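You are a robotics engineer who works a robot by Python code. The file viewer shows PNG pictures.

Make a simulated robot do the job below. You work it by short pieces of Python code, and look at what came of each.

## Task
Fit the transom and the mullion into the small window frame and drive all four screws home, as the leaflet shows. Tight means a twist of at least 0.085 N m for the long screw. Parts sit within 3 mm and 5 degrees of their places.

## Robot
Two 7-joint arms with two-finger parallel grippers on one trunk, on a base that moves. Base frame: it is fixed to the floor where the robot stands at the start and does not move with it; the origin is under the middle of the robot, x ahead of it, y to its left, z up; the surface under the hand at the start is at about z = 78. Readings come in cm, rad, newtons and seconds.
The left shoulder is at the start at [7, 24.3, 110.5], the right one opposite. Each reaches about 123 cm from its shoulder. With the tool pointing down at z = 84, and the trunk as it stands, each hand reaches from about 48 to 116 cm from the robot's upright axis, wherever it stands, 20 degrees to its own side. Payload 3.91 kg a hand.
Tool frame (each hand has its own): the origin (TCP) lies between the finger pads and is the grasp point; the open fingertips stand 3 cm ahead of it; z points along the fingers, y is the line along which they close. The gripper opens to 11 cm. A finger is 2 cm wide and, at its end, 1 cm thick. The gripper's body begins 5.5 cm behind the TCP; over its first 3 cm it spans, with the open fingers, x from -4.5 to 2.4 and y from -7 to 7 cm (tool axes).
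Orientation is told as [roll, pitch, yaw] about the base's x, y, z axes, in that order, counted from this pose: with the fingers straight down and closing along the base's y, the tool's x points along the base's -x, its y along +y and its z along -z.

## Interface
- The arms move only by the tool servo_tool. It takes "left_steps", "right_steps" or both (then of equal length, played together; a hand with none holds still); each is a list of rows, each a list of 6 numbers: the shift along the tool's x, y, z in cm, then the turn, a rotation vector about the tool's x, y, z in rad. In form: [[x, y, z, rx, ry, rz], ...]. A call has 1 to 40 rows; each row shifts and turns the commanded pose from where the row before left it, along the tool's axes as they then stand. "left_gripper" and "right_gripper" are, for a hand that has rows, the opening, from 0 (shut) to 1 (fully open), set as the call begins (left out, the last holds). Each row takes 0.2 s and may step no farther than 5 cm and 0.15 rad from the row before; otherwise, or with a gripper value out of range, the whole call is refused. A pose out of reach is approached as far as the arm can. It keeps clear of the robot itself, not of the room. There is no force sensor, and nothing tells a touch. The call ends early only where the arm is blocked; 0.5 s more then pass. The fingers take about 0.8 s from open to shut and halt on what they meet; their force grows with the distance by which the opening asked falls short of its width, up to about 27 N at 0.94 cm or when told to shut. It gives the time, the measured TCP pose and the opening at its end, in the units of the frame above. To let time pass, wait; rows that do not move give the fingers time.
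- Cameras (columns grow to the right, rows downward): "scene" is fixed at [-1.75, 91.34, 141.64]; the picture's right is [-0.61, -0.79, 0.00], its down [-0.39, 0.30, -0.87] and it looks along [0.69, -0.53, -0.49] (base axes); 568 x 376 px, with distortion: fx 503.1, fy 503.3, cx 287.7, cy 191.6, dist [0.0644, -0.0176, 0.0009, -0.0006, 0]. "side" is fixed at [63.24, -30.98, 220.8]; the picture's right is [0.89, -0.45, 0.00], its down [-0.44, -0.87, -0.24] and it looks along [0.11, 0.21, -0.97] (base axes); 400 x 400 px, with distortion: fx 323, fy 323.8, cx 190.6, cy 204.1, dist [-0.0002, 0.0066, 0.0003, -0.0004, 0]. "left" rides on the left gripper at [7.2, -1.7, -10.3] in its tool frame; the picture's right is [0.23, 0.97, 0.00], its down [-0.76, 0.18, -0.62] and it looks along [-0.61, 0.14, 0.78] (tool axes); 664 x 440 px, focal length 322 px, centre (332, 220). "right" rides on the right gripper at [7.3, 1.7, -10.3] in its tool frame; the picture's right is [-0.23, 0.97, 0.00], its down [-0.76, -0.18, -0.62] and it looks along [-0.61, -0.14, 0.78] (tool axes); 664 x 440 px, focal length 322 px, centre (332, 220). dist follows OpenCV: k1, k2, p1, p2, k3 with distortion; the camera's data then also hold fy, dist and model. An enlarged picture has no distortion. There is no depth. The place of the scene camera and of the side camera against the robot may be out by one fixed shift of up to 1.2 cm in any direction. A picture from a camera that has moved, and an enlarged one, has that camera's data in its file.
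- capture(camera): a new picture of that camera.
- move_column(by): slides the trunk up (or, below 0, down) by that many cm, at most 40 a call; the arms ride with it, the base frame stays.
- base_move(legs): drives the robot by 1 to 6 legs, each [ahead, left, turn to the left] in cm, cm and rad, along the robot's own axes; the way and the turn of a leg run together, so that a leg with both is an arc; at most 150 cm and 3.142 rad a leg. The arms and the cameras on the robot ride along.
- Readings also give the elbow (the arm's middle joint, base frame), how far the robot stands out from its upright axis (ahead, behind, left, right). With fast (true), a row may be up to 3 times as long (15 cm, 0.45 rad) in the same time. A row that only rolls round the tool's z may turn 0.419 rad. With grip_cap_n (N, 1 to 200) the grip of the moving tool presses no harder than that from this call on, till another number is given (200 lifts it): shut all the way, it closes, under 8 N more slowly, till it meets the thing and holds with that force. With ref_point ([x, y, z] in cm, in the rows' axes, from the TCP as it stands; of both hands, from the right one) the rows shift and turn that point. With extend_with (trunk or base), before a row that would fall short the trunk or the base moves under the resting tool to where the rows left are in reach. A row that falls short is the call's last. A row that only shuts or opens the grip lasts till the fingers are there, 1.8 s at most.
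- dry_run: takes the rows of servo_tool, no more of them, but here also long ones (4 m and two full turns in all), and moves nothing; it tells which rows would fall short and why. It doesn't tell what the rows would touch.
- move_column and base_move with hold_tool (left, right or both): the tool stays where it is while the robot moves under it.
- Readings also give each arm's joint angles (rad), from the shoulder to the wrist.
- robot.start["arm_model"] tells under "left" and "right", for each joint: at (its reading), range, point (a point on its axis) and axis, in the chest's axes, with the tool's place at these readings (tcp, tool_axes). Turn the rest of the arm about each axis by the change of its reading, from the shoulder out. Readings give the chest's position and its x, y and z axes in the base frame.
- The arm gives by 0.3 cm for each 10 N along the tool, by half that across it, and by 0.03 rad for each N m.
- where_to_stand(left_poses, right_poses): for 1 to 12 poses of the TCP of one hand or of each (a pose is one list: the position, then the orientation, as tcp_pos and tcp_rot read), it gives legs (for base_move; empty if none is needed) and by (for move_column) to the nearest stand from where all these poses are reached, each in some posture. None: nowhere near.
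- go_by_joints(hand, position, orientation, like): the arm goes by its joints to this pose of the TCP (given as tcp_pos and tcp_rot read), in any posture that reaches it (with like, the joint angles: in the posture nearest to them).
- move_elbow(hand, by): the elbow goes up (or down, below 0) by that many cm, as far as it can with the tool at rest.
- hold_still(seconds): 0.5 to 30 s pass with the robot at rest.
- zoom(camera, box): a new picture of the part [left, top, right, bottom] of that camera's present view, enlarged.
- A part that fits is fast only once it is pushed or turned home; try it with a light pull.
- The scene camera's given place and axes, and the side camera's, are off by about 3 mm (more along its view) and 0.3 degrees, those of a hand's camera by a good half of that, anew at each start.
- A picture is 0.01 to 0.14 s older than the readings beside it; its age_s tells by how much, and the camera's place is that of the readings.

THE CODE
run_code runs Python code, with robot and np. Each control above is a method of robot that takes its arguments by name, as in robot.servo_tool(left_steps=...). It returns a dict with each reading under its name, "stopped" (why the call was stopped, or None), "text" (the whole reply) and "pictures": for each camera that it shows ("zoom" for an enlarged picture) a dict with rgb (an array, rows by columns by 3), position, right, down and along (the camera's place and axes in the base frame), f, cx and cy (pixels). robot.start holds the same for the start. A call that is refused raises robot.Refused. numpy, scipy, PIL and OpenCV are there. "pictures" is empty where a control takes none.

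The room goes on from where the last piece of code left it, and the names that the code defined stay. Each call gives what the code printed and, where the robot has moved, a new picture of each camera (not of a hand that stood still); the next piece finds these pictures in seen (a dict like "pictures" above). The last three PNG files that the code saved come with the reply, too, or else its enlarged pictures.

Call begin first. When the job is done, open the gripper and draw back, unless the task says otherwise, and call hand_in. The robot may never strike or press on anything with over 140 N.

Request:
begin()

```text
The code runs in /workdir/runs/start0.
clock: 0.0
left_tcp_pos: [63.44, 41.5, 117.64]
left_tcp_rot: [-0.001, 0.0, 0.0]
left_grip_width: 10.99
left_joint angles: [-0.246, 2.248, 0.403, 1.972, 2.204, -1.393, 0.569]
left_elbow: [18.74, 65.55, 143.65]
right_tcp_pos: [63.73, -6.83, 112.52]
right_tcp_rot: [-0.003, 0.001, 0.001]
right_grip_width: 11.01
right_joint angles: [1.752, 0.651, -1.347, 2.009, -1.299, 1.805, -1.735]
right_elbow: [51.34, -54.09, 119.12]
trunk travel left (down, up): [-55.0, 39.0]
robot x, y, heading: [0.18, 0.33, 0.0]
stands out: [69.3, 27.0, 75.8, 62.5]
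chest position: [0.97, 0.23, 110.45]
chest axes: [[1.0, 0.0, -0.0081], [0.0, 1.0, -0.0017], [0.0081, 0.0017, 1.0]]
at 0 s; pictures: scene, right, left, side
```

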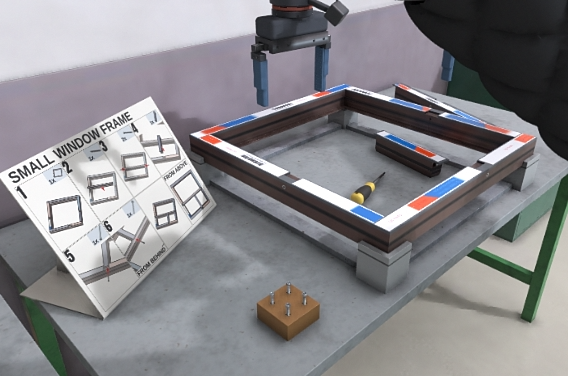

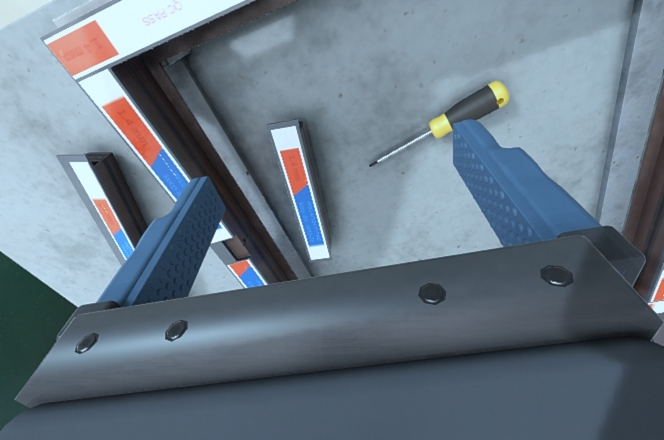

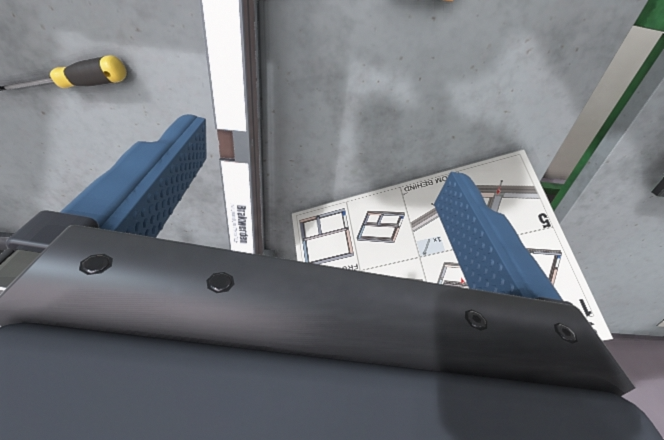

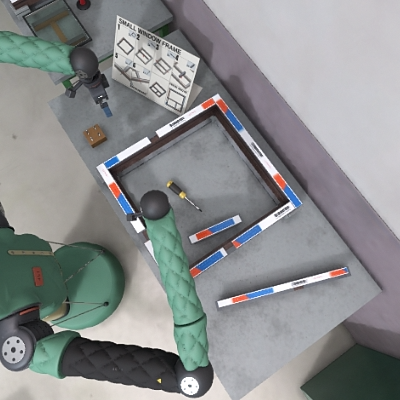

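```python
from PIL import Image
import cv2, time
def save(p,name):
    Image.fromarray(np.asarray(p['rgb']).astype(np.uint8)).save(name)
r=robot.zoom(camera='scene',box=[0,90,230,325]); print(r['text']); z=r['pictures']['zoom']; print(z.keys(), z['rgb'].shape); save(z,'a.png')
r=robot.zoom(camera='side',box=[105,10,205,115]); save(r['pictures']['zoom'],'b.png')
print(robot.start.keys()); print(robot.start['arm_model'])
print({k:{kk:vv for kk,vv in v.items() if kk!='rgb'} for k,v in robot.start['pictures'].items()})
```

```text
1.61 times; it has an f, cx and cy of its own
dict_keys(['position', 'right', 'down', 'along', 'f', 'cx', 'cy', 'age_s', 'rgb']) (377, 568, 3)
dict_keys(['stopped', 'text', 'clock', 'left_tcp_pos', 'left_tcp_rot', 'left_grip_width', 'left_joint angles', 'left_elbow', 'right_tcp_pos', 'right_tcp_rot', 'right_grip_width', 'right_joint angles', 'right_elbow', 'trunk travel left (down, up)', 'robot x, y, heading', 'stands out', 'chest position', 'chest axes', 'pictures', 'arm_model'])
{'left': {'at': [-0.24644, 2.24764, 0.40317, 1.9724, 2.2047, -1.3933, 0.56968], 'range': [[-1.15192, 2.96706], [-0.40143, 2.56563], [-2.56563, 2.56563], [0.03491, 2.51327], [-2.86234, 2.86234], [-2.00713, 2.00713], [-3.00197, 3.00197]], 'point': [[6.1, 15.4, 0.15], [6.1, 24.06, 0.16], [8.5, 36.69, 10.06], [17.68, 65.25, 33.44], [32.87, 59.08, 33.01], [61.09, 41.07, 27.4], [61.17, 41.08, 21.9]], 'axis': [[0.0, -1.0, -0.0017], [0.9717, 0.0004, -0.236], [-0.1478, -0.7786, -0.6099], [0.212, 0.5774, -0.7885], [-0.8314, 0.5307, 0.1651], [-0.5395, -0.8419, -0.0104], [-0.0155, -0.0025, 0.9999]], 'slides': [False, False, False, False, False, False, False], 'tcp': [61.38, 41.11, 8.41], 'tool_axes': [[-0.9999, 0.0003, -0.0155], [0.0002, 1.0, 0.0025], [0.0155, 0.0025, -0.9999]]}, 'right':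 {'at': [1.75231, 0.65066, -1.34757, 2.0087, -1.29922, 1.80415, -1.73556], 'range': [[-1.15192, 2.96706], [-0.40143, 2.56563], [-2.56563, 2.56563], [0.03491, 2.51327], [-2.86234, 2.86234], [-2.00713, 2.00713], [-3.00197, 3.00197]], 'point': [[6.1, -15.78, 0.1], [6.1, -24.44, 0.08], [18.78, -34.27, 2.5], [50.36, -54.33, 9.36], [56.33, -39.82, 14.15], [61.63, -7.26, 22.15], [61.71, -7.25, 16.65]], 'axis': [[0.0, -1.0, -0.0017], [0.1885, 0.0017, -0.9821], [0.7815, -0.6059, 0.149], [-0.3155, -0.1777, 0.9321], [0.1561, 0.9592, 0.2357], [-0.9863, 0.1641, -0.0148], [0.0153, 0.0022, -0.9999]], 'slides': [False, False, False, False, False, False, False], 'tcp': [61.92, -7.22, 3.16], 'tool_axes': [[-0.9999, 0.0001, -0.0153], [0.0, 1.0, 0.0022], [0.0153, 0.0022, -0.9999]]}}
{'scene': {'position': array([ -1.75,  91.34, 141.64]), 'right': array([-0.6067, -0.7949,  0.    ]), 'down': array([-0.3931,  0.3   , -0.8692]), 'along': array([ 0.6909, -0.5273, -0.4945]), 'f': 503.1, 'cx': 287.7, 'cy': 191.6, 'fy': 503.3, 'dist': array([ 0.0644, -0.0176,  0.0009, -0.0006,  0.    ]), 'model': 'radial', 'age_s': 0.094}, 'right': {'position': array([ 56.49,  -5.22, 122.85]), 'right': array([ 0.2269,  0.9739, -0.001 ]), 'down': array([ 0.7617, -0.1768,  0.6233]), 'along': array([ 0.6068, -0.1422, -0.782 ]), 'f': 322.2, 'cx': 332.0, 'cy': 220.0, 'age_s': 0.036}, 'left': {'position': array([ 56.09,  39.78, 127.91]), 'right': array([-0.2268,  0.9739, -0.0031]), 'down': array([0.7606, 0.1791, 0.624 ]), 'along': array([ 0.6083,  0.1392, -0.7814]), 'f': 322.2, 'cx': 332.0, 'cy': 220.0, 'age_s': 0.037}, 'side': {'position': array([ 63.24, -30.98, 220.8 ]), 'right': array([ 0.8915, -0.453 ,  0.    ]), 'down': array([-0.4401, -0.8663, -0.2363]), 'along': array([ 0.1071,  0.2107, -0.9717]), 'f': 323.0, 'cx':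 190.6, 'cy': 204.1, 'fy': 323.8, 'dist': array([-0.0002,  0.0066,  0.0003, -0.0004,  0.    ]), 'model': 'radial', 'age_s': 0.12}}
at 0 s; pictures: a.png, b.png
```

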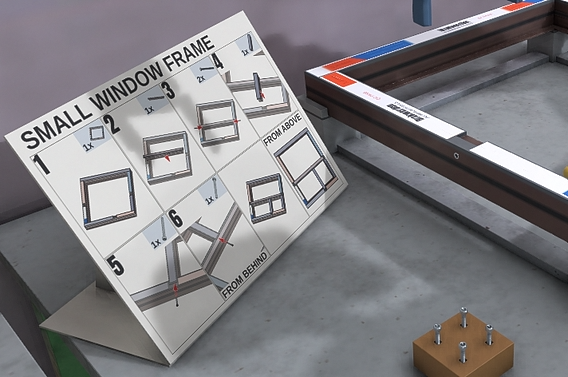

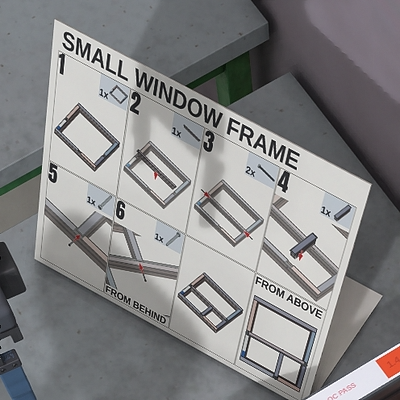

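```python
def Z(cam,box,name,up=1):
    r=robot.zoom(camera=cam,box=[float(b) for b in box]); z=r['pictures']['zoom']
    im=Image.fromarray(np.asarray(z['rgb']).astype(np.uint8))
    if up!=1: im=im.resize((int(im.width*up),int(im.height*up)),Image.LANCZOS)
    im.save(name); print(r['text']); return z
z=Z('scene',[10,130,130,210],'a.png',2)
z=Z('scene',[100,100,220,190],'b.png',2)
z=Z('scene',[50,200,190,300],'c.png',2)
```

```text
4.74 times; it has an f, cx and cy of its own
4.20 times; it has an f, cx and cy of its own
3.78 times; it has an f, cx and cy of its own
at 0 s; pictures: a.png, b.png, c.png
```

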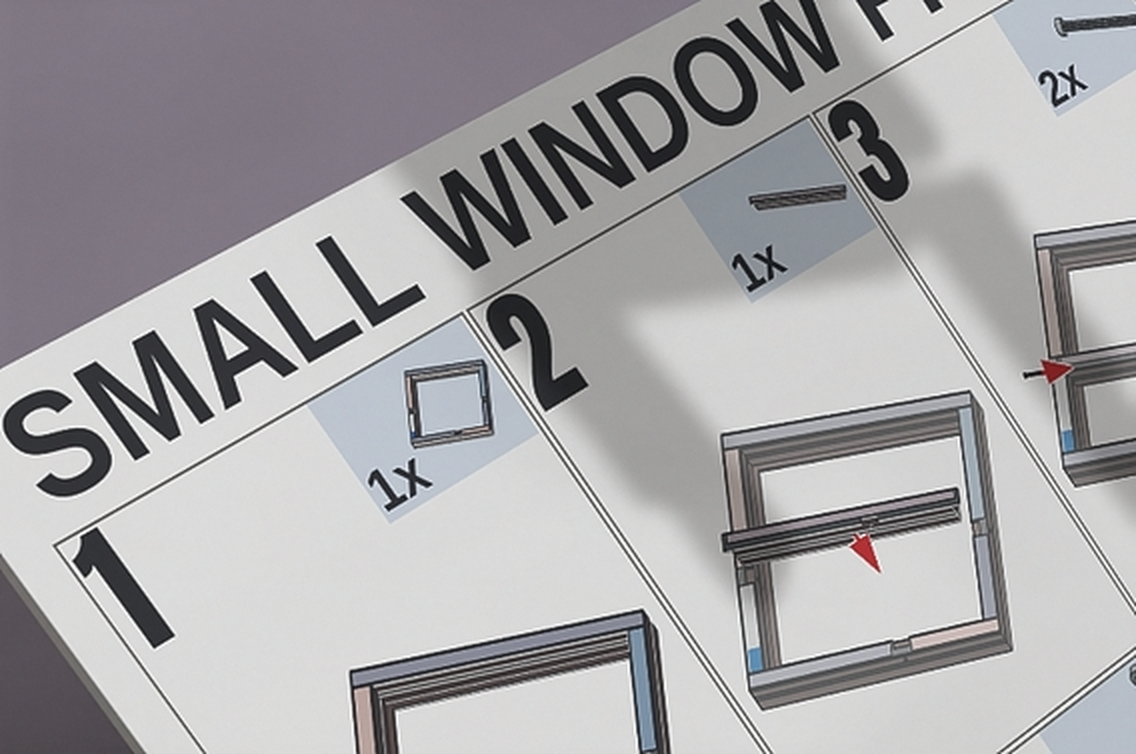

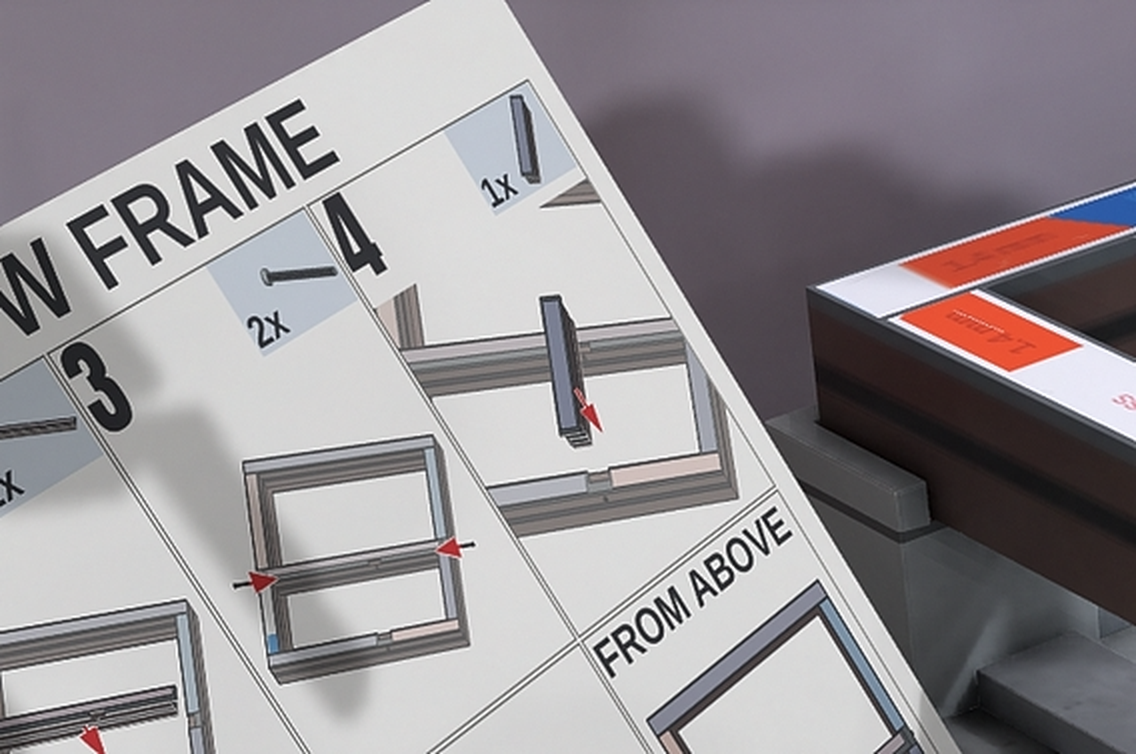

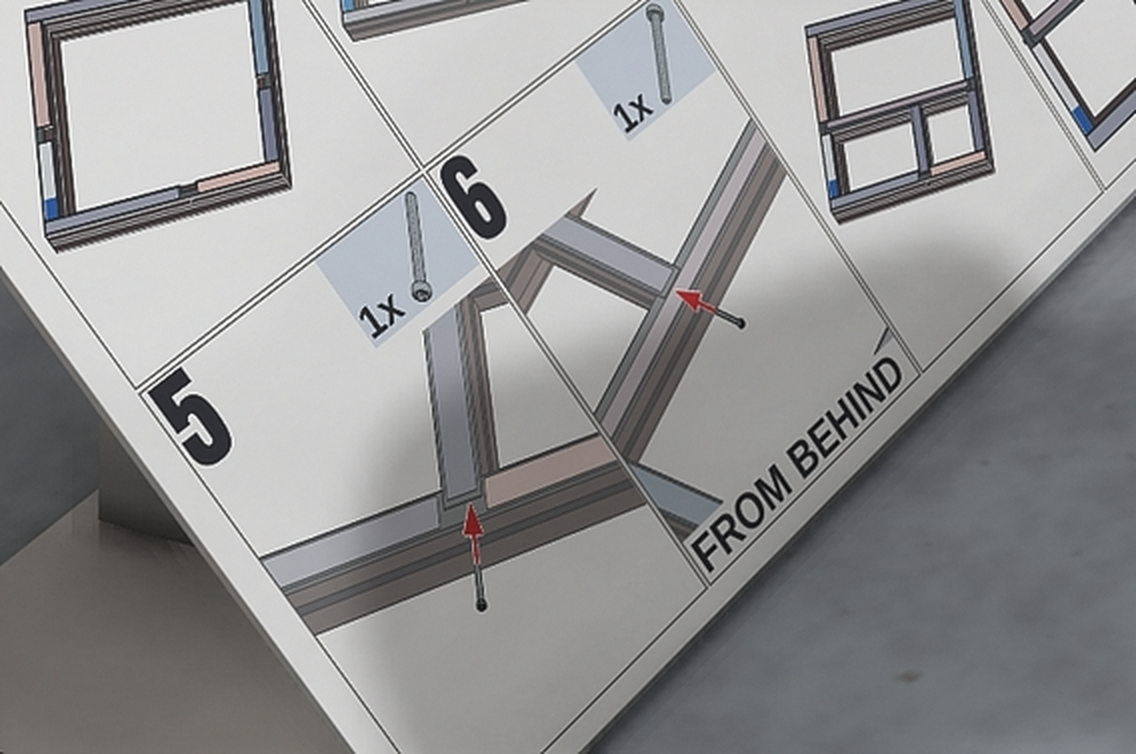

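```python
z=Z('scene',[245,270,335,345],'a.png',2)
z=Z('scene',[320,120,460,220],'b.png',2)
z=Z('scene',[130,150,230,240],'c.png',2)
```

```text
5.08 times; it has an f, cx and cy of its own
3.77 times; it has an f, cx and cy of its own
4.19 times; it has an f, cx and cy of its own
at 0 s; pictures: a.png, b.png, c.png
```

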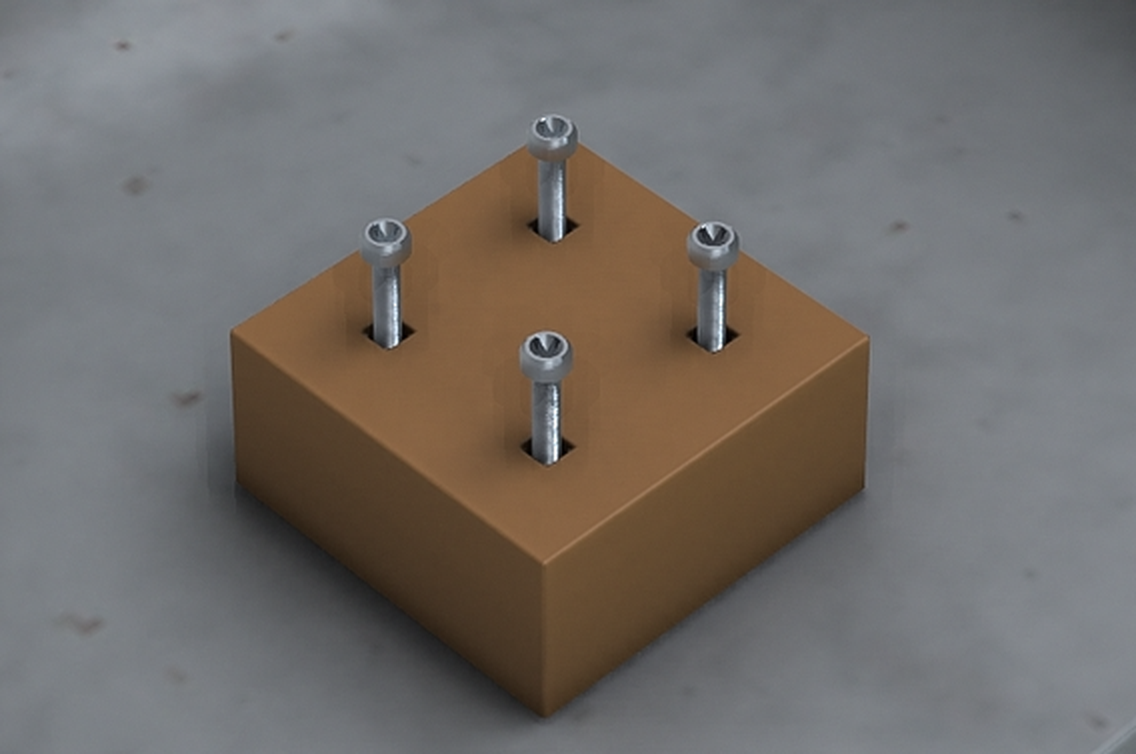

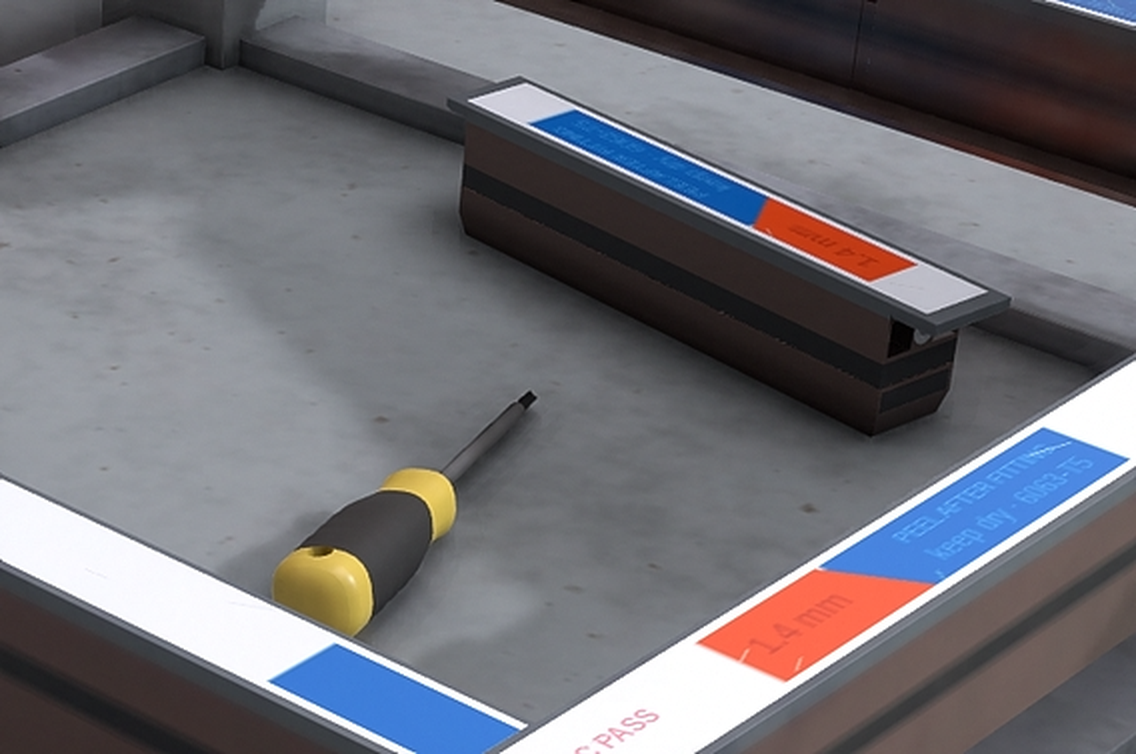

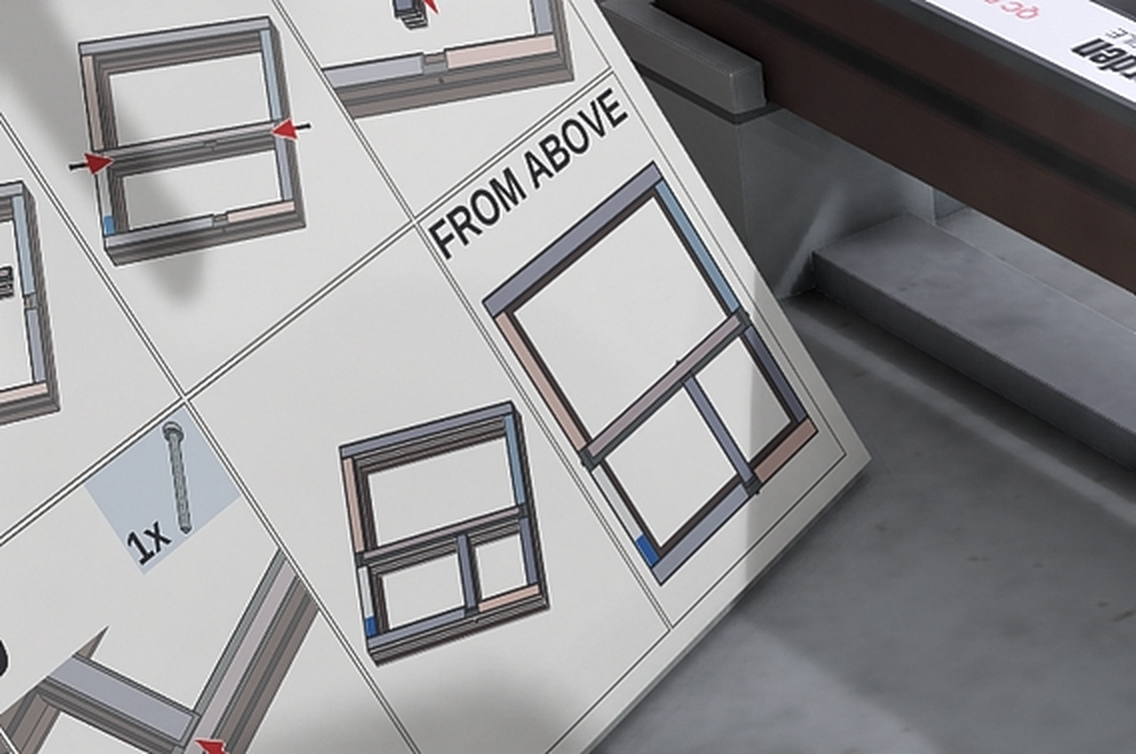

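```python
z=Z('side',[80,80,320,320],'a.png',2.5)
z=Z('side',[205,225,365,345],'b.png',2.5)
z=Z('side',[160,165,260,265],'c.png',2.5)
```

```text
1.67 times; it has an f, cx and cy of its own
2.50 times; it has an f, cx and cy of its own
4.00 times; it has an f, cx and cy of its own
at 0 s; pictures: a.png, b.png, c.png
```

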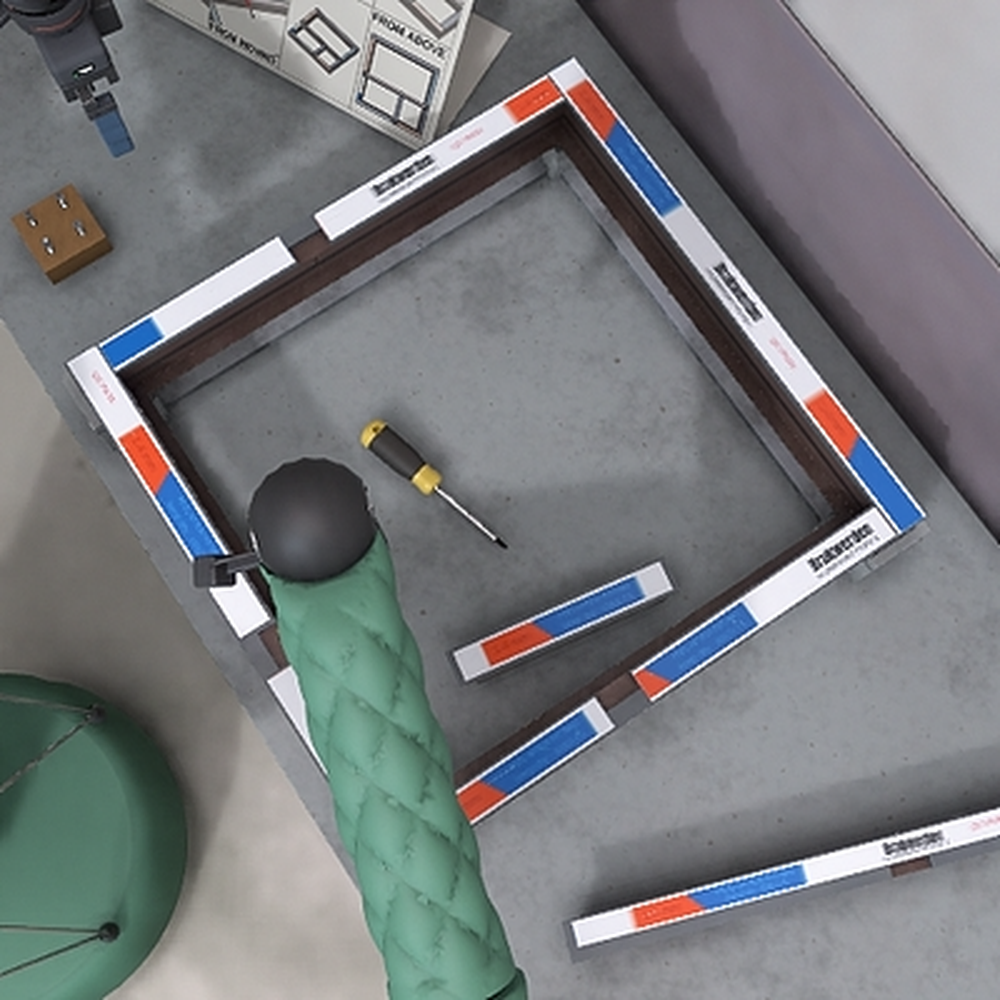

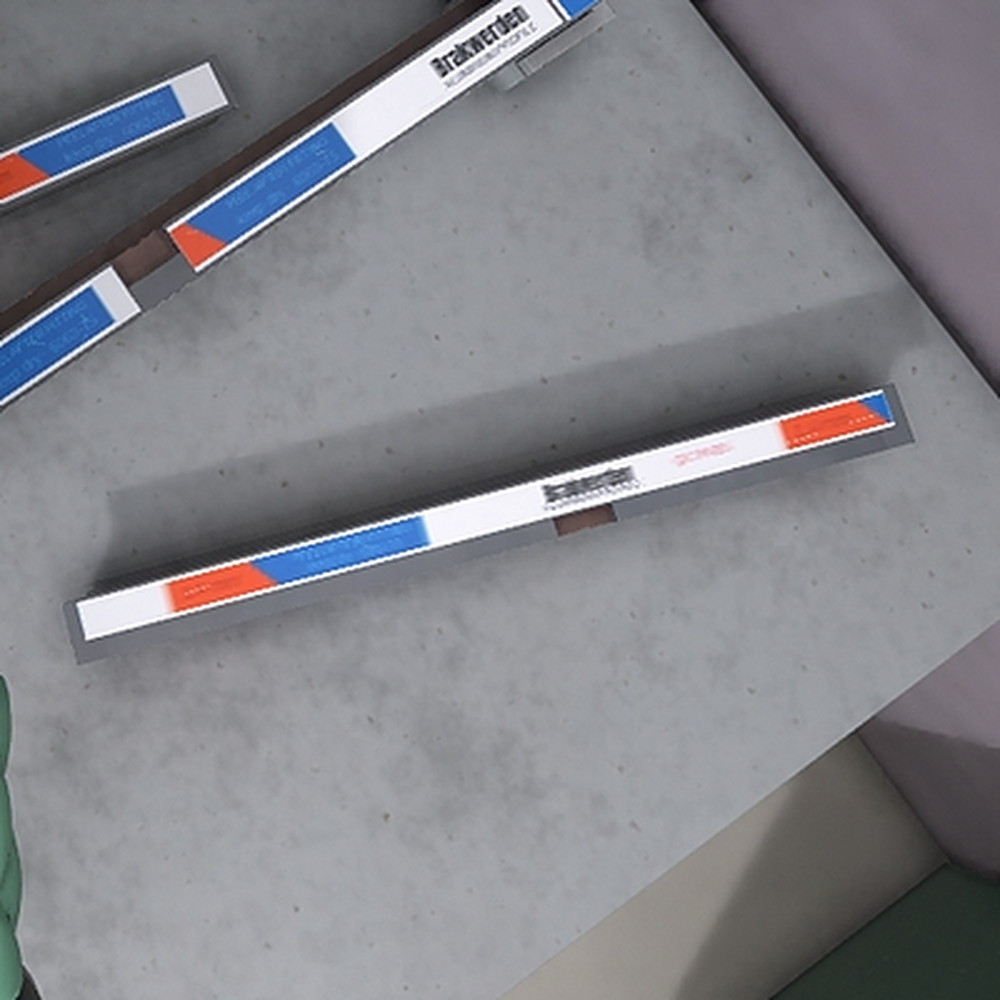

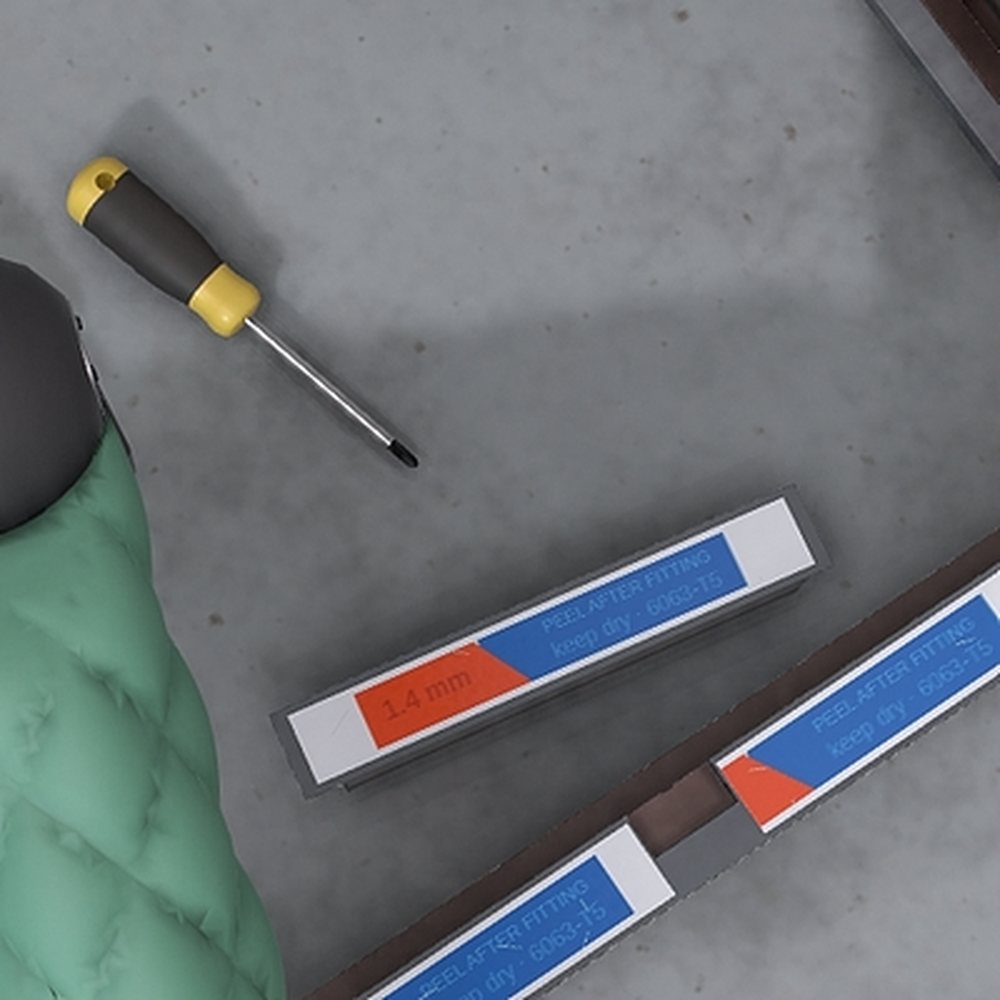

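```python
from scipy.spatial.transform import Rotation as Rot
np.set_printoptions(precision=3,suppress=True,linewidth=150)
def ray(p,u,v):
    fx=p['f']; fy=p.get('fy',fx)
    if 'dist' in p and p['dist'] is not None:
        K=np.array([[fx,0,p['cx']],[0,fy,p['cy']],[0,0,1.]])
        x,y=cv2.undistortPoints(np.array([[[u,v]]],float),K,np.array(p['dist'],float))[0,0]
    else:
        x,y=(u-p['cx'])/fx,(v-p['cy'])/fy
    d=x*np.array(p['right'])+y*np.array(p['down'])+np.array(p['along'])
    return np.array(p['position'],float),d/np.linalg.norm(d)
def proj(p,X):
    X=np.atleast_2d(np.array(X,float))-np.array(p['position'])
    x=X@np.array(p['right']);y=X@np.array(p['down']);z=X@np.array(p['along'])
    x=x/z;y=y/z
    if 'dist' in p and p['dist'] is not None:
        k1,k2,p1,p2,k3=p['dist']; r2=x*x+y*y; c=1+k1*r2+k2*r2*r2+k3*r2**3
        x,y=x*c+2*p1*x*y+p2*(r2+2*x*x), y*c+p1*(r2+2*y*y)+2*p2*x*y
    return np.squeeze(np.c_[x*p['f']+p['cx'],y*p.get('fy',p['f'])+p['cy']])
def hitz(p,u,v,z):
    o,d=ray(p,u,v); return o+d*(z-o[2])/d[2]
def hitp(p,u,v,P0,n):
    o,d=ray(p,u,v); n=np.array(n,float); return o+d*((np.array(P0)-o)@n)/(d@n)
def tri(*obs):
    A=np.zeros((3,3));b=np.zeros(3);R=[]
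    for p,u,v in obs:
        o,d=ray(p,u,v);M=np.eye(3)-np.outer(d,d);A+=M;b+=M@o;R.append((o,M))
    X=np.linalg.solve(A,b)
    return X,np.array([np.linalg.norm(M@(X-o)) for o,M in R])
def Z(cam,box,name,up=1):
    r=robot.zoom(camera=cam,box=[float(b) for b in box]); z=dict(r['pictures']['zoom'])
    im=Image.fromarray(np.asarray(z['rgb']).astype(np.uint8))
    if up!=1:
        im=im.resize((int(im.width*up),int(im.height*up)),Image.LANCZOS)
        z['f']*=up; z['cx']=(z['cx']+.5)*up-.5; z['cy']=(z['cy']+.5)*up-.5
        if 'fy' in z: z['fy']*=up
        z['rgb']=np.array(im)
    if name: im.save(name)
    return z
S0=robot.start['pictures']
sc,sd=S0['scene'],S0['side']
for nm,a,b in [('near-left corner',(389,229),(96.5,167.5)),('far-left',(190,135),(218,94)),('far-right',(345,84),(302,204)),('screw',(288,313),(92,139)),('driver tip',(386,172),(202,211))]:
    print(nm,tri((sc,*a),(sd,*b)))
zs=Z('scene',[180,70,550,315],'a.png',2)
print({k:v for k,v in zs.items() if k!='rgb'})
```

```text
near-left corner (array([48.685, 29.846, 89.826]), array([0.382, 0.382]))
far-left (array([111.96 ,  37.515,  89.104]), array([0.535, 0.535]))
far-right (array([118.72 , -24.032,  89.348]), array([0.737, 0.737]))
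screw (array([51.711, 50.037, 78.14 ]), array([0.367, 0.367]))
driver tip (array([81.494, -5.582, 77.156]), array([0.89, 0.89]))
{'position': array([ -1.75,  91.34, 141.64]), 'right': array([-0.607, -0.795,  0.   ]), 'down': array([-0.393,  0.3  , -0.869]), 'along': array([ 0.691, -0.527, -0.494]), 'f': 1554.6, 'cx': 334.7, 'cy': 374.3, 'age_s': 0.094}
at 0 s; pictures: a.png
```

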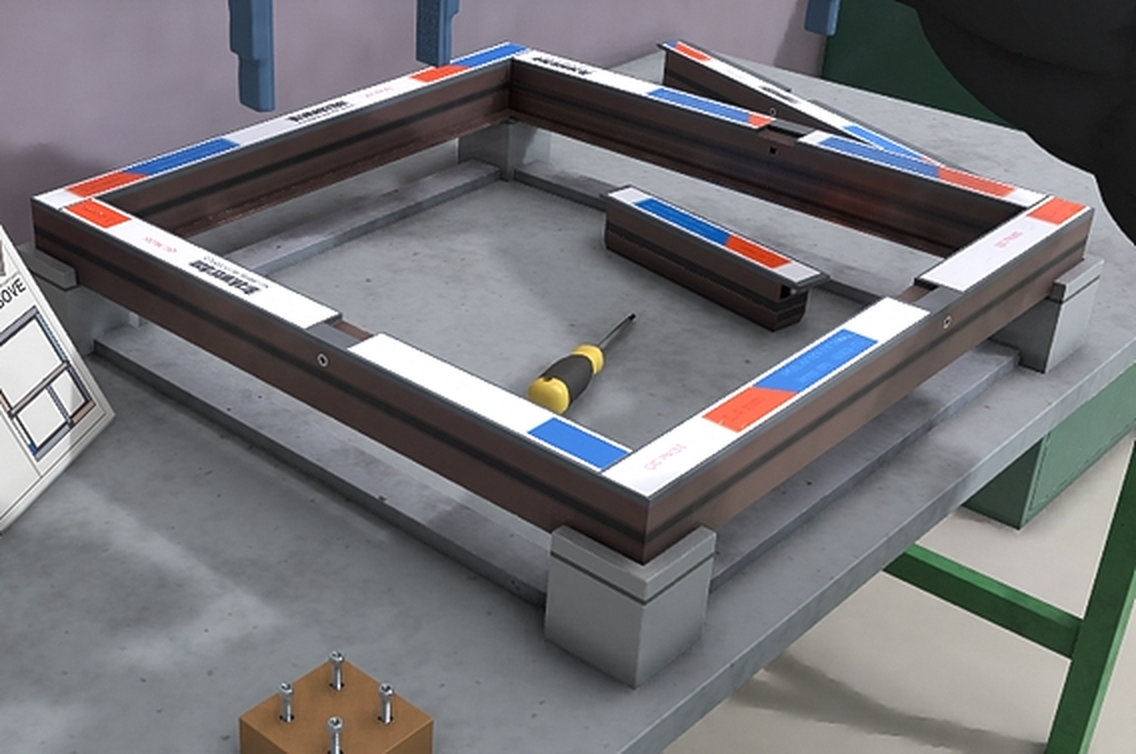

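```python
zd=Z('side',[80,80,320,320],None,2.5)
for nm,a,b in [('near-left corner',(650,502),(67,362)),('far-left',(32,197),(577,56)),('far-right',(509,41),(926,516)),('tip',(634,315),(507,548)),('screw far',(336,655),(80,232)),('mull',(632,185),(678,588))]:
    print(nm,tri((zs,*a),(zd,*b)))
for nm,a,b in [('leaf TL',(0,174),(118.5,15)),('leaf TR',(150,96),(198,56)),('leaf BR',(216,205),(184,116)),('leaf BL',(104,320),(113.5,76))]:
    print(nm,tri((sc,*a),(sd,*b)))
for nm,a in [('table FL',(46,106)),('table FR',(235,398)),('table BR',(383,290)),('tableBL',(178,28)),('transom near',(218,304)),('transom far',(350,270))]:
    print(nm,hitz(sd,*a,77.5 if 'table' in nm else 82.5))
```

```text
near-left corner (array([48.357, 30.309, 89.412]), array([0.692, 0.692]))
far-left (array([112.185,  37.627,  89.382]), array([0.625, 0.625]))
far-right (array([118.845, -23.905,  89.521]), array([0.653, 0.653]))
tip (array([81.507, -5.48 , 76.968]), array([0.633, 0.633]))
screw far (array([55.33 , 47.823, 81.742]), array([0.123, 0.123]))
mull (array([ 94.715, -18.396,  82.007]), array([0.782, 0.782]))
leaf TL (array([ 86.358,  83.931, 102.903]), array([0.505, 0.505]))
leaf TR (array([107.219,  48.985, 103.64 ]), array([0.917, 0.917]))
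leaf BR (array([95.692, 40.605, 76.689]), array([0.928, 0.928]))
leaf BL (array([73.828, 76.756, 76.272]), array([1.104, 1.104]))
table FL [38.031 76.584 77.5  ]
table FR [ 58.92  -78.573  77.5  ]
table BR [135.459 -70.955  77.5  ]
tableBL [116.225  87.886  77.5  ]
transom near [ 69.463 -43.55   82.5  ]
transom far [125.293 -56.62   82.5  ]
at 0 s; pictures: 014_zoom.png
```

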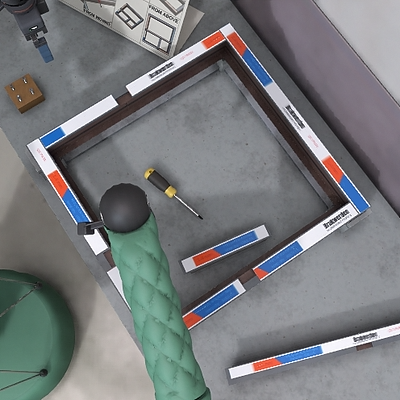

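```python
R0=np.diag([-1.,1,-1])
def rpy2R(rpy): return Rot.from_euler('xyz',rpy).as_matrix()@R0
def R2rpy(R): return Rot.from_matrix(R@R0).as_euler('xyz')
def RV(v): return Rot.from_rotvec(np.array(v,float)).as_matrix()
def rv(R): return Rot.from_matrix(R).as_rotvec()
def unit(v): v=np.array(v,float); return v/np.linalg.norm(v)
ST=dict(robot.start)
def upd(r):
    for k,v in r.items():
        if k not in('pictures','text'): ST[k]=v
    if r.get('stopped'): print('STOPPED:',r['stopped'])
    return r
def pose(h): return np.array(ST[h+'_tcp_pos'],float),rpy2R(ST[h+'_tcp_rot'])
def Q(h): return np.array(ST[h+'_joint angles'],float)
AM=robot.start['arm_model']
def chest(): return np.array(ST['chest position'],float),np.array(ST['chest axes'],float).T
def fk(h,q,ch=None):
    m=AM[h]; R=np.eye(3); t=np.zeros(3); pts=[];axs=[]
    for i in range(7):
        a=unit(m['axis'][i]);p=np.array(m['point'][i])
        pts.append(R@p+t);axs.append(R@a)
        Ri=RV(a*(q[i]-m['at'][i])); t=R@(p-Ri@p)+t; R=R@Ri
    P=R@np.array(m['tcp'])+t; Rt=R@np.array(m['tool_axes']).T
    c,C=ch if ch is not None else chest()
    return C@P+c,C@Rt,np.array(pts)@C.T+c,np.array(axs)@C.T
for h in('left','right'):
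    P,R,pts,_=fk(h,Q(h)); print(P,pose(h)[0],rv(R@pose(h)[1].T),pts[3],ST[h+'_elbow'])
print(ST['left_tcp_pos'],ST['left_tcp_rot'],ST['chest axes'])
r=robot.dry_run(left_steps=[[0,0,5,0,0,0]]); print(r['text'])
Image.new('RGB',(8,8)).save('n.png')
```

```text
[ 62.441  41.372 118.328] [ 63.44  41.5  117.64] [ 0.003 -0.009 -0.001] [ 18.91   65.525 143.655] [18.74, 65.55, 143.65]
[ 62.9    -7.013 113.128] [ 63.73  -6.83 112.52] [ 0.003 -0.008 -0.002] [ 51.398 -54.1   119.481] [51.34, -54.09, 119.12]
[63.44, 41.5, 117.64] [-0.001, 0.0, 0.0] [[1.0, 0.0, -0.0081], [0.0, 1.0, -0.0017], [0.0081, 0.0017, 1.0]]
every row is in reach
at 0 s; pictures: scene, side, n.png
```

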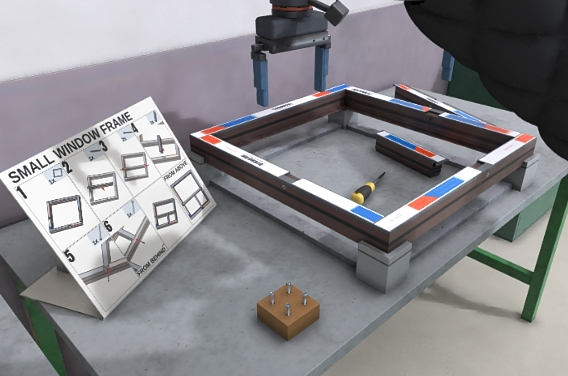

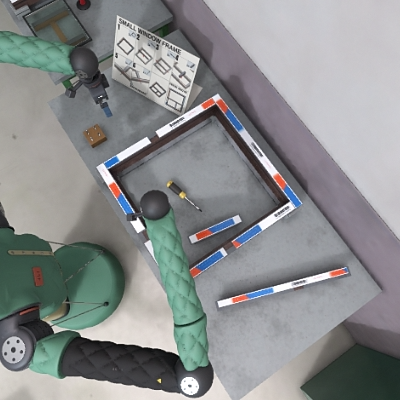

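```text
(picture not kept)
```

```python
def rows_between(P0,Ra,P1,Rb,dmax=4.0,amax=0.13,n=None,ref=None):
    ref=np.zeros(3) if ref is None else np.array(ref,float)
    w=rv(Ra.T@Rb); A=P0+Ra@ref; B=P1+Rb@ref
    if n is None: n=int(max(1,np.ceil((np.linalg.norm(B-A)+np.linalg.norm(np.cross(w,ref)))/dmax),np.ceil(np.linalg.norm(w)/amax)))
    out=[];Pp,Rp=P0,Ra
    for i in range(1,n+1):
        Ri=Ra@RV(w*i/n); Pi=A+(B-A)*i/n-Ri@ref
        out.append([float(x) for x in np.r_[Rp.T@(Pi-Pp),rv(Rp.T@Ri)]]); Pp,Rp=Pi,Ri
    return out
LAST={}
def servo(h,rows,grip=None,**kw):
    r=None
    for i in range(0,len(rows),40):
        a={h+'_steps':rows[i:i+40]}
        if grip is not None: a[h+'_gripper']=float(grip)
        r=upd(robot.servo_tool(**a,**kw)); LAST['r']=r
        if r['stopped']: break
    return r
def path_rows(h,wps,start=None,**kw):
    P,R=start if start is not None else pose(h); rows=[]
    for P1,R1 in wps:
        P1=np.array(P1,float); R1=R if R1 is None else R1
        rows+=rows_between(P,R,P1,R1,**kw); P,R=P1,R1
    return rows
def go(h,P,R=None,grip=None,dmax=4.0,amax=0.13,ref=None,quiet=False,**kw):
    R=pose(h)[1] if R is None else R
    r=servo(h,path_rows(h,[(P,R)],dmax=dmax,amax=amax,ref=ref),grip,**kw)
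    p,Rm=pose(h)
    if not quiet: print(h,'at',p,'err',p-np.array(P),rv(Rm@R.T),'w',ST[h+'_grip_width'],'q',Q(h))
    return r
def dry(h,wps):
    rows=path_rows(h,wps,dmax=100,amax=1.0)
    return robot.dry_run(**{h+'_steps':rows})['text']
def down(yaw,pitch=0,roll=0): return Rot.from_euler('xyz',[roll,pitch,yaw]).as_matrix()@R0
print(dry('right',[([80,-48,108],down(-0.2))]))
r=go('right',[80,-48,108],down(-0.2)); print(r['text'])
r=servo('right',[[0]*6]); print(r['text'])
```

```text
every row is in reach
right at [ 79.88 -48.16 108.05] err [-0.12 -0.16  0.05] [ 0.004  0.002 -0.003] w 11.01 q [ 1.705  1.075 -1.436  1.607 -1.494  1.813 -2.393]
clock: 3.5
left_tcp_pos: [63.32, 41.3, 117.6]
left_tcp_rot: [0.0, 0.002, 0.0]
left_grip_width: 10.99
left_joint angles: [-0.251, 2.244, 0.401, 1.974, 2.201, -1.388, 0.569]
left_elbow: [19.06, 65.55, 143.68]
right_tcp_pos: [79.88, -48.16, 108.05]
right_tcp_rot: [0.003, 0.003, -0.203]
right_grip_width: 11.01
right_joint angles: [1.705, 1.075, -1.436, 1.607, -1.494, 1.813, -2.393]
right_elbow: [35.63, -70.05, 115.2]
right joints allow a turn about the tool's z of: [5.411, -0.524]
trunk travel left (down, up): [-55.0, 39.0]
robot x, y, heading: [0.18, 0.33, 0.0]
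stands out: [86.0, 27.0, 75.6, 78.6]
chest position: [0.93, -0.14, 110.84]
chest axes: [[1.0, -0.0001, -0.0079], [0.0001, 1.0, 0.0005], [0.0079, -0.0005, 1.0]]
clock: 3.8
left_tcp_pos: [63.3, 41.32, 117.6]
left_tcp_rot: [0.0, 0.002, 0.0]
left_grip_width: 10.99
left_joint angles: [-0.251, 2.244, 0.401, 1.974, 2.201, -1.388, 0.569]
left_elbow: [18.73, 65.28, 143.88]
right_tcp_pos: [79.87, -48.14, 108.06]
right_tcp_rot: [0.002, 0.003, -0.203]
right_grip_width: 11.01
right_joint angles: [1.705, 1.075, -1.436, 1.607, -1.494, 1.813, -2.393]
right_elbow: [35.63, -70.05, 115.2]
right joints allow a turn about the tool's z of: [5.411, -0.524]
trunk travel left (down, up): [-55.4, 38.6]
robot x, y, heading: [0.18, 0.33, 0.0]
stands out: [86.0, 27.0, 75.6, 78.6]
chest position: [0.92, -0.13, 110.84]
chest axes: [[1.0, 0.0, -0.0078], [0.0, 1.0, 0.0004], [0.0078, -0.0004, 1.0]]
at 4 s; pictures: scene, right, side
```

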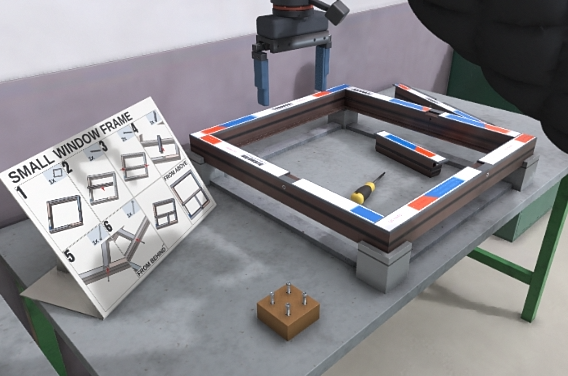

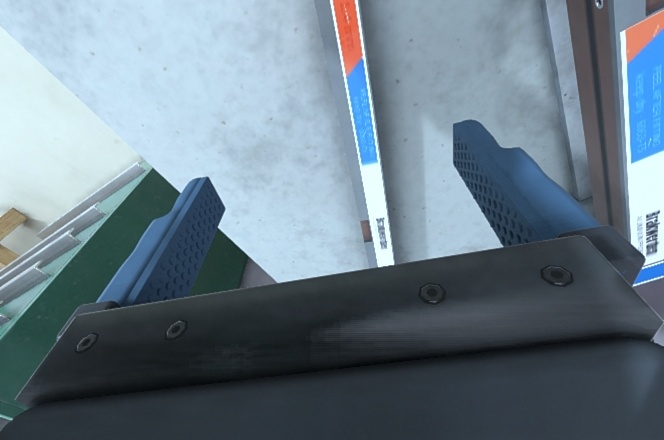

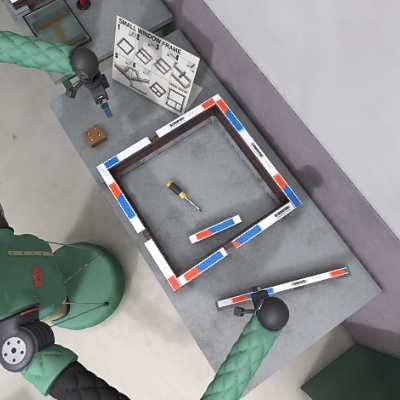

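```python
SZ={'left':(664,440),'right':(664,440),'scene':(568,376),'side':(400,400)}
def mosaic(cam,k=2,rows=None):
    W,H=SZ[cam]; out=np.zeros((H*k,W*k,3),np.uint8); base=None
    for j in range(k if rows is None else rows):
        for i in range(k):
            z=robot.zoom(camera=cam,box=[W*i/k,H*j/k,W*(i+1)/k,H*(j+1)/k])['pictures']['zoom']
            if base is None: base=dict(z)
            s=base['f']/z['f']
            M=np.array([[s,0,base['cx']-s*z['cx']],[0,s,base['cy']-s*z['cy']]])
            im=np.asarray(z['rgb']).astype(np.uint8)
            w=cv2.warpAffine(im,M,(W*k,H*k),flags=cv2.INTER_LINEAR,borderMode=cv2.BORDER_REPLICATE)
            out[H*j:H*(j+1),W*i:W*(i+1)]=w[H*j:H*(j+1),W*i:W*(i+1)]
    base['rgb']=out; base['cam']=cam
    if cam in('left','right'): base['tcp']=pose(cam)
    return base
def lookpose(h,T,dist,R,v=110,u=332):
    # TCP position so that T is at pixel (u,v) at the given distance
    p=S0[h]; P0_,Ra=np.array(robot.start[h+'_tcp_pos']),rpy2R(robot.start[h+'_tcp_rot'])
    o,d=ray(p,u,v); o=Ra.T@(o-P0_); d=Ra.T@d
    return np.array(T,float)-R@(o+d*dist)
VR=[]
t0=time.time()
T=[88,-30,82]
for R,dist in [(down(-0.2),42),(down(-0.9),40),(down(-1.57),40),(down(-1.57)@RV([0,0.45,0]),42),(down(-2.3),40),(down(-0.9)@RV([0,0.45,0]),42),(down(0.2)@RV([0,0.45,0]),42),(down(0.0)@RV([0,-0.3,0]),42)]:
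    P=lookpose('right',T,dist,R); 
    if P[2]<104: print('low',P); P[2]=104
    t=dry('right',[(P,R)])
    if 'every row' not in t: print(P,t); continue
    go('right',P,R); VR.append(mosaic('right',2))
print(time.time()-t0)
def sheet(ims,name,cols=2,w=664):
    ims=[cv2.resize(np.asarray(i),(w,int(w*i.shape[0]/i.shape[1])),interpolation=cv2.INTER_AREA) for i in ims]
    hh=max(i.shape[0] for i in ims); n=(len(ims)+cols-1)//cols
    o=np.zeros((hh*n,w*cols,3),np.uint8)
    for k,i in enumerate(ims): o[k//cols*hh:k//cols*hh+i.shape[0],k%cols*w:k%cols*w+w]=i
    Image.fromarray(o).save(name)
sheet([v['rgb'][:620] for v in VR],'a.png')
print({k:v for k,v in VR[0].items() if k!='rgb'})
```

```text
right at [ 81.73 -27.09 111.16] err [-0.141  0.074 -0.049] [-0.005 -0.002 -0.003] w 11.01 q [ 1.726  0.813 -1.414  1.642 -1.45   1.827 -2.087]
right at [ 85.51 -24.4  109.26] err [ 0.079  0.091 -0.066] [0.003 0.002 0.004] w 11.01 q [ 1.712  0.74  -1.443  1.552 -1.47   1.789 -1.417]
right at [ 89.45 -24.24 109.28] err [ 0.043 -0.153 -0.046] [-0.001 -0.006 -0.004] w 11.01 q [ 1.724  0.682 -1.457  1.435 -1.489  1.785 -0.801]
right at [ 89.62 -36.81 111.31] err [ 0.053 -0.022  0.151] [0.001 0.002 0.008] w 11.01 q [ 1.625  0.864 -1.288  1.335 -1.213  1.669 -1.026]
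right at [ 92.97 -26.54 109.47] err [-0.022 -0.008  0.144] [-0.006  0.001 -0.003] w 11.01 q [ 1.754  0.653 -1.513  1.316 -1.482  1.766 -0.162]
right at [ 93.39 -34.33 111.02] err [-0.053  0.017 -0.139] [ 0.006 -0.001 -0.001] w 11.01 q [ 1.707  0.677 -1.429  1.049 -1.131  1.911 -1.731]
right at [ 94.42 -26.98 111.06] err [ 0.077  0.141 -0.099] [-0.002  0.005  0.001] w 11.01 q [ 1.939  0.431 -1.979  0.939 -1.047  2.007 -2.878]
right at [ 73.03 -28.57 107.79] err [-0.062 -0.132 -0.173] [ 0.004 -0.005  0.   ] w 11.01 q [ 2.169  0.986 -1.986  2.021 -1.501  1.342 -2.145]
30.343296766281128
{'position': array([ 74.91, -24.04, 121.47]), 'right': array([ 0.418,  0.908, -0.001]), 'down': array([ 0.709, -0.326,  0.625]), 'along': array([ 0.568, -0.263, -0.78 ]), 'f': 644.5, 'cx': 664.0, 'cy': 440.0, 'age_s': 0.023, 'cam': 'right', 'tcp': (array([ 81.73, -27.09, 111.16]), array([[-0.979,  0.202,  0.002],
       [ 0.202,  0.979, -0.005],
       [-0.003, -0.004, -1.   ]]))}
at 22 s; pictures: scene, right, side, a.png
```

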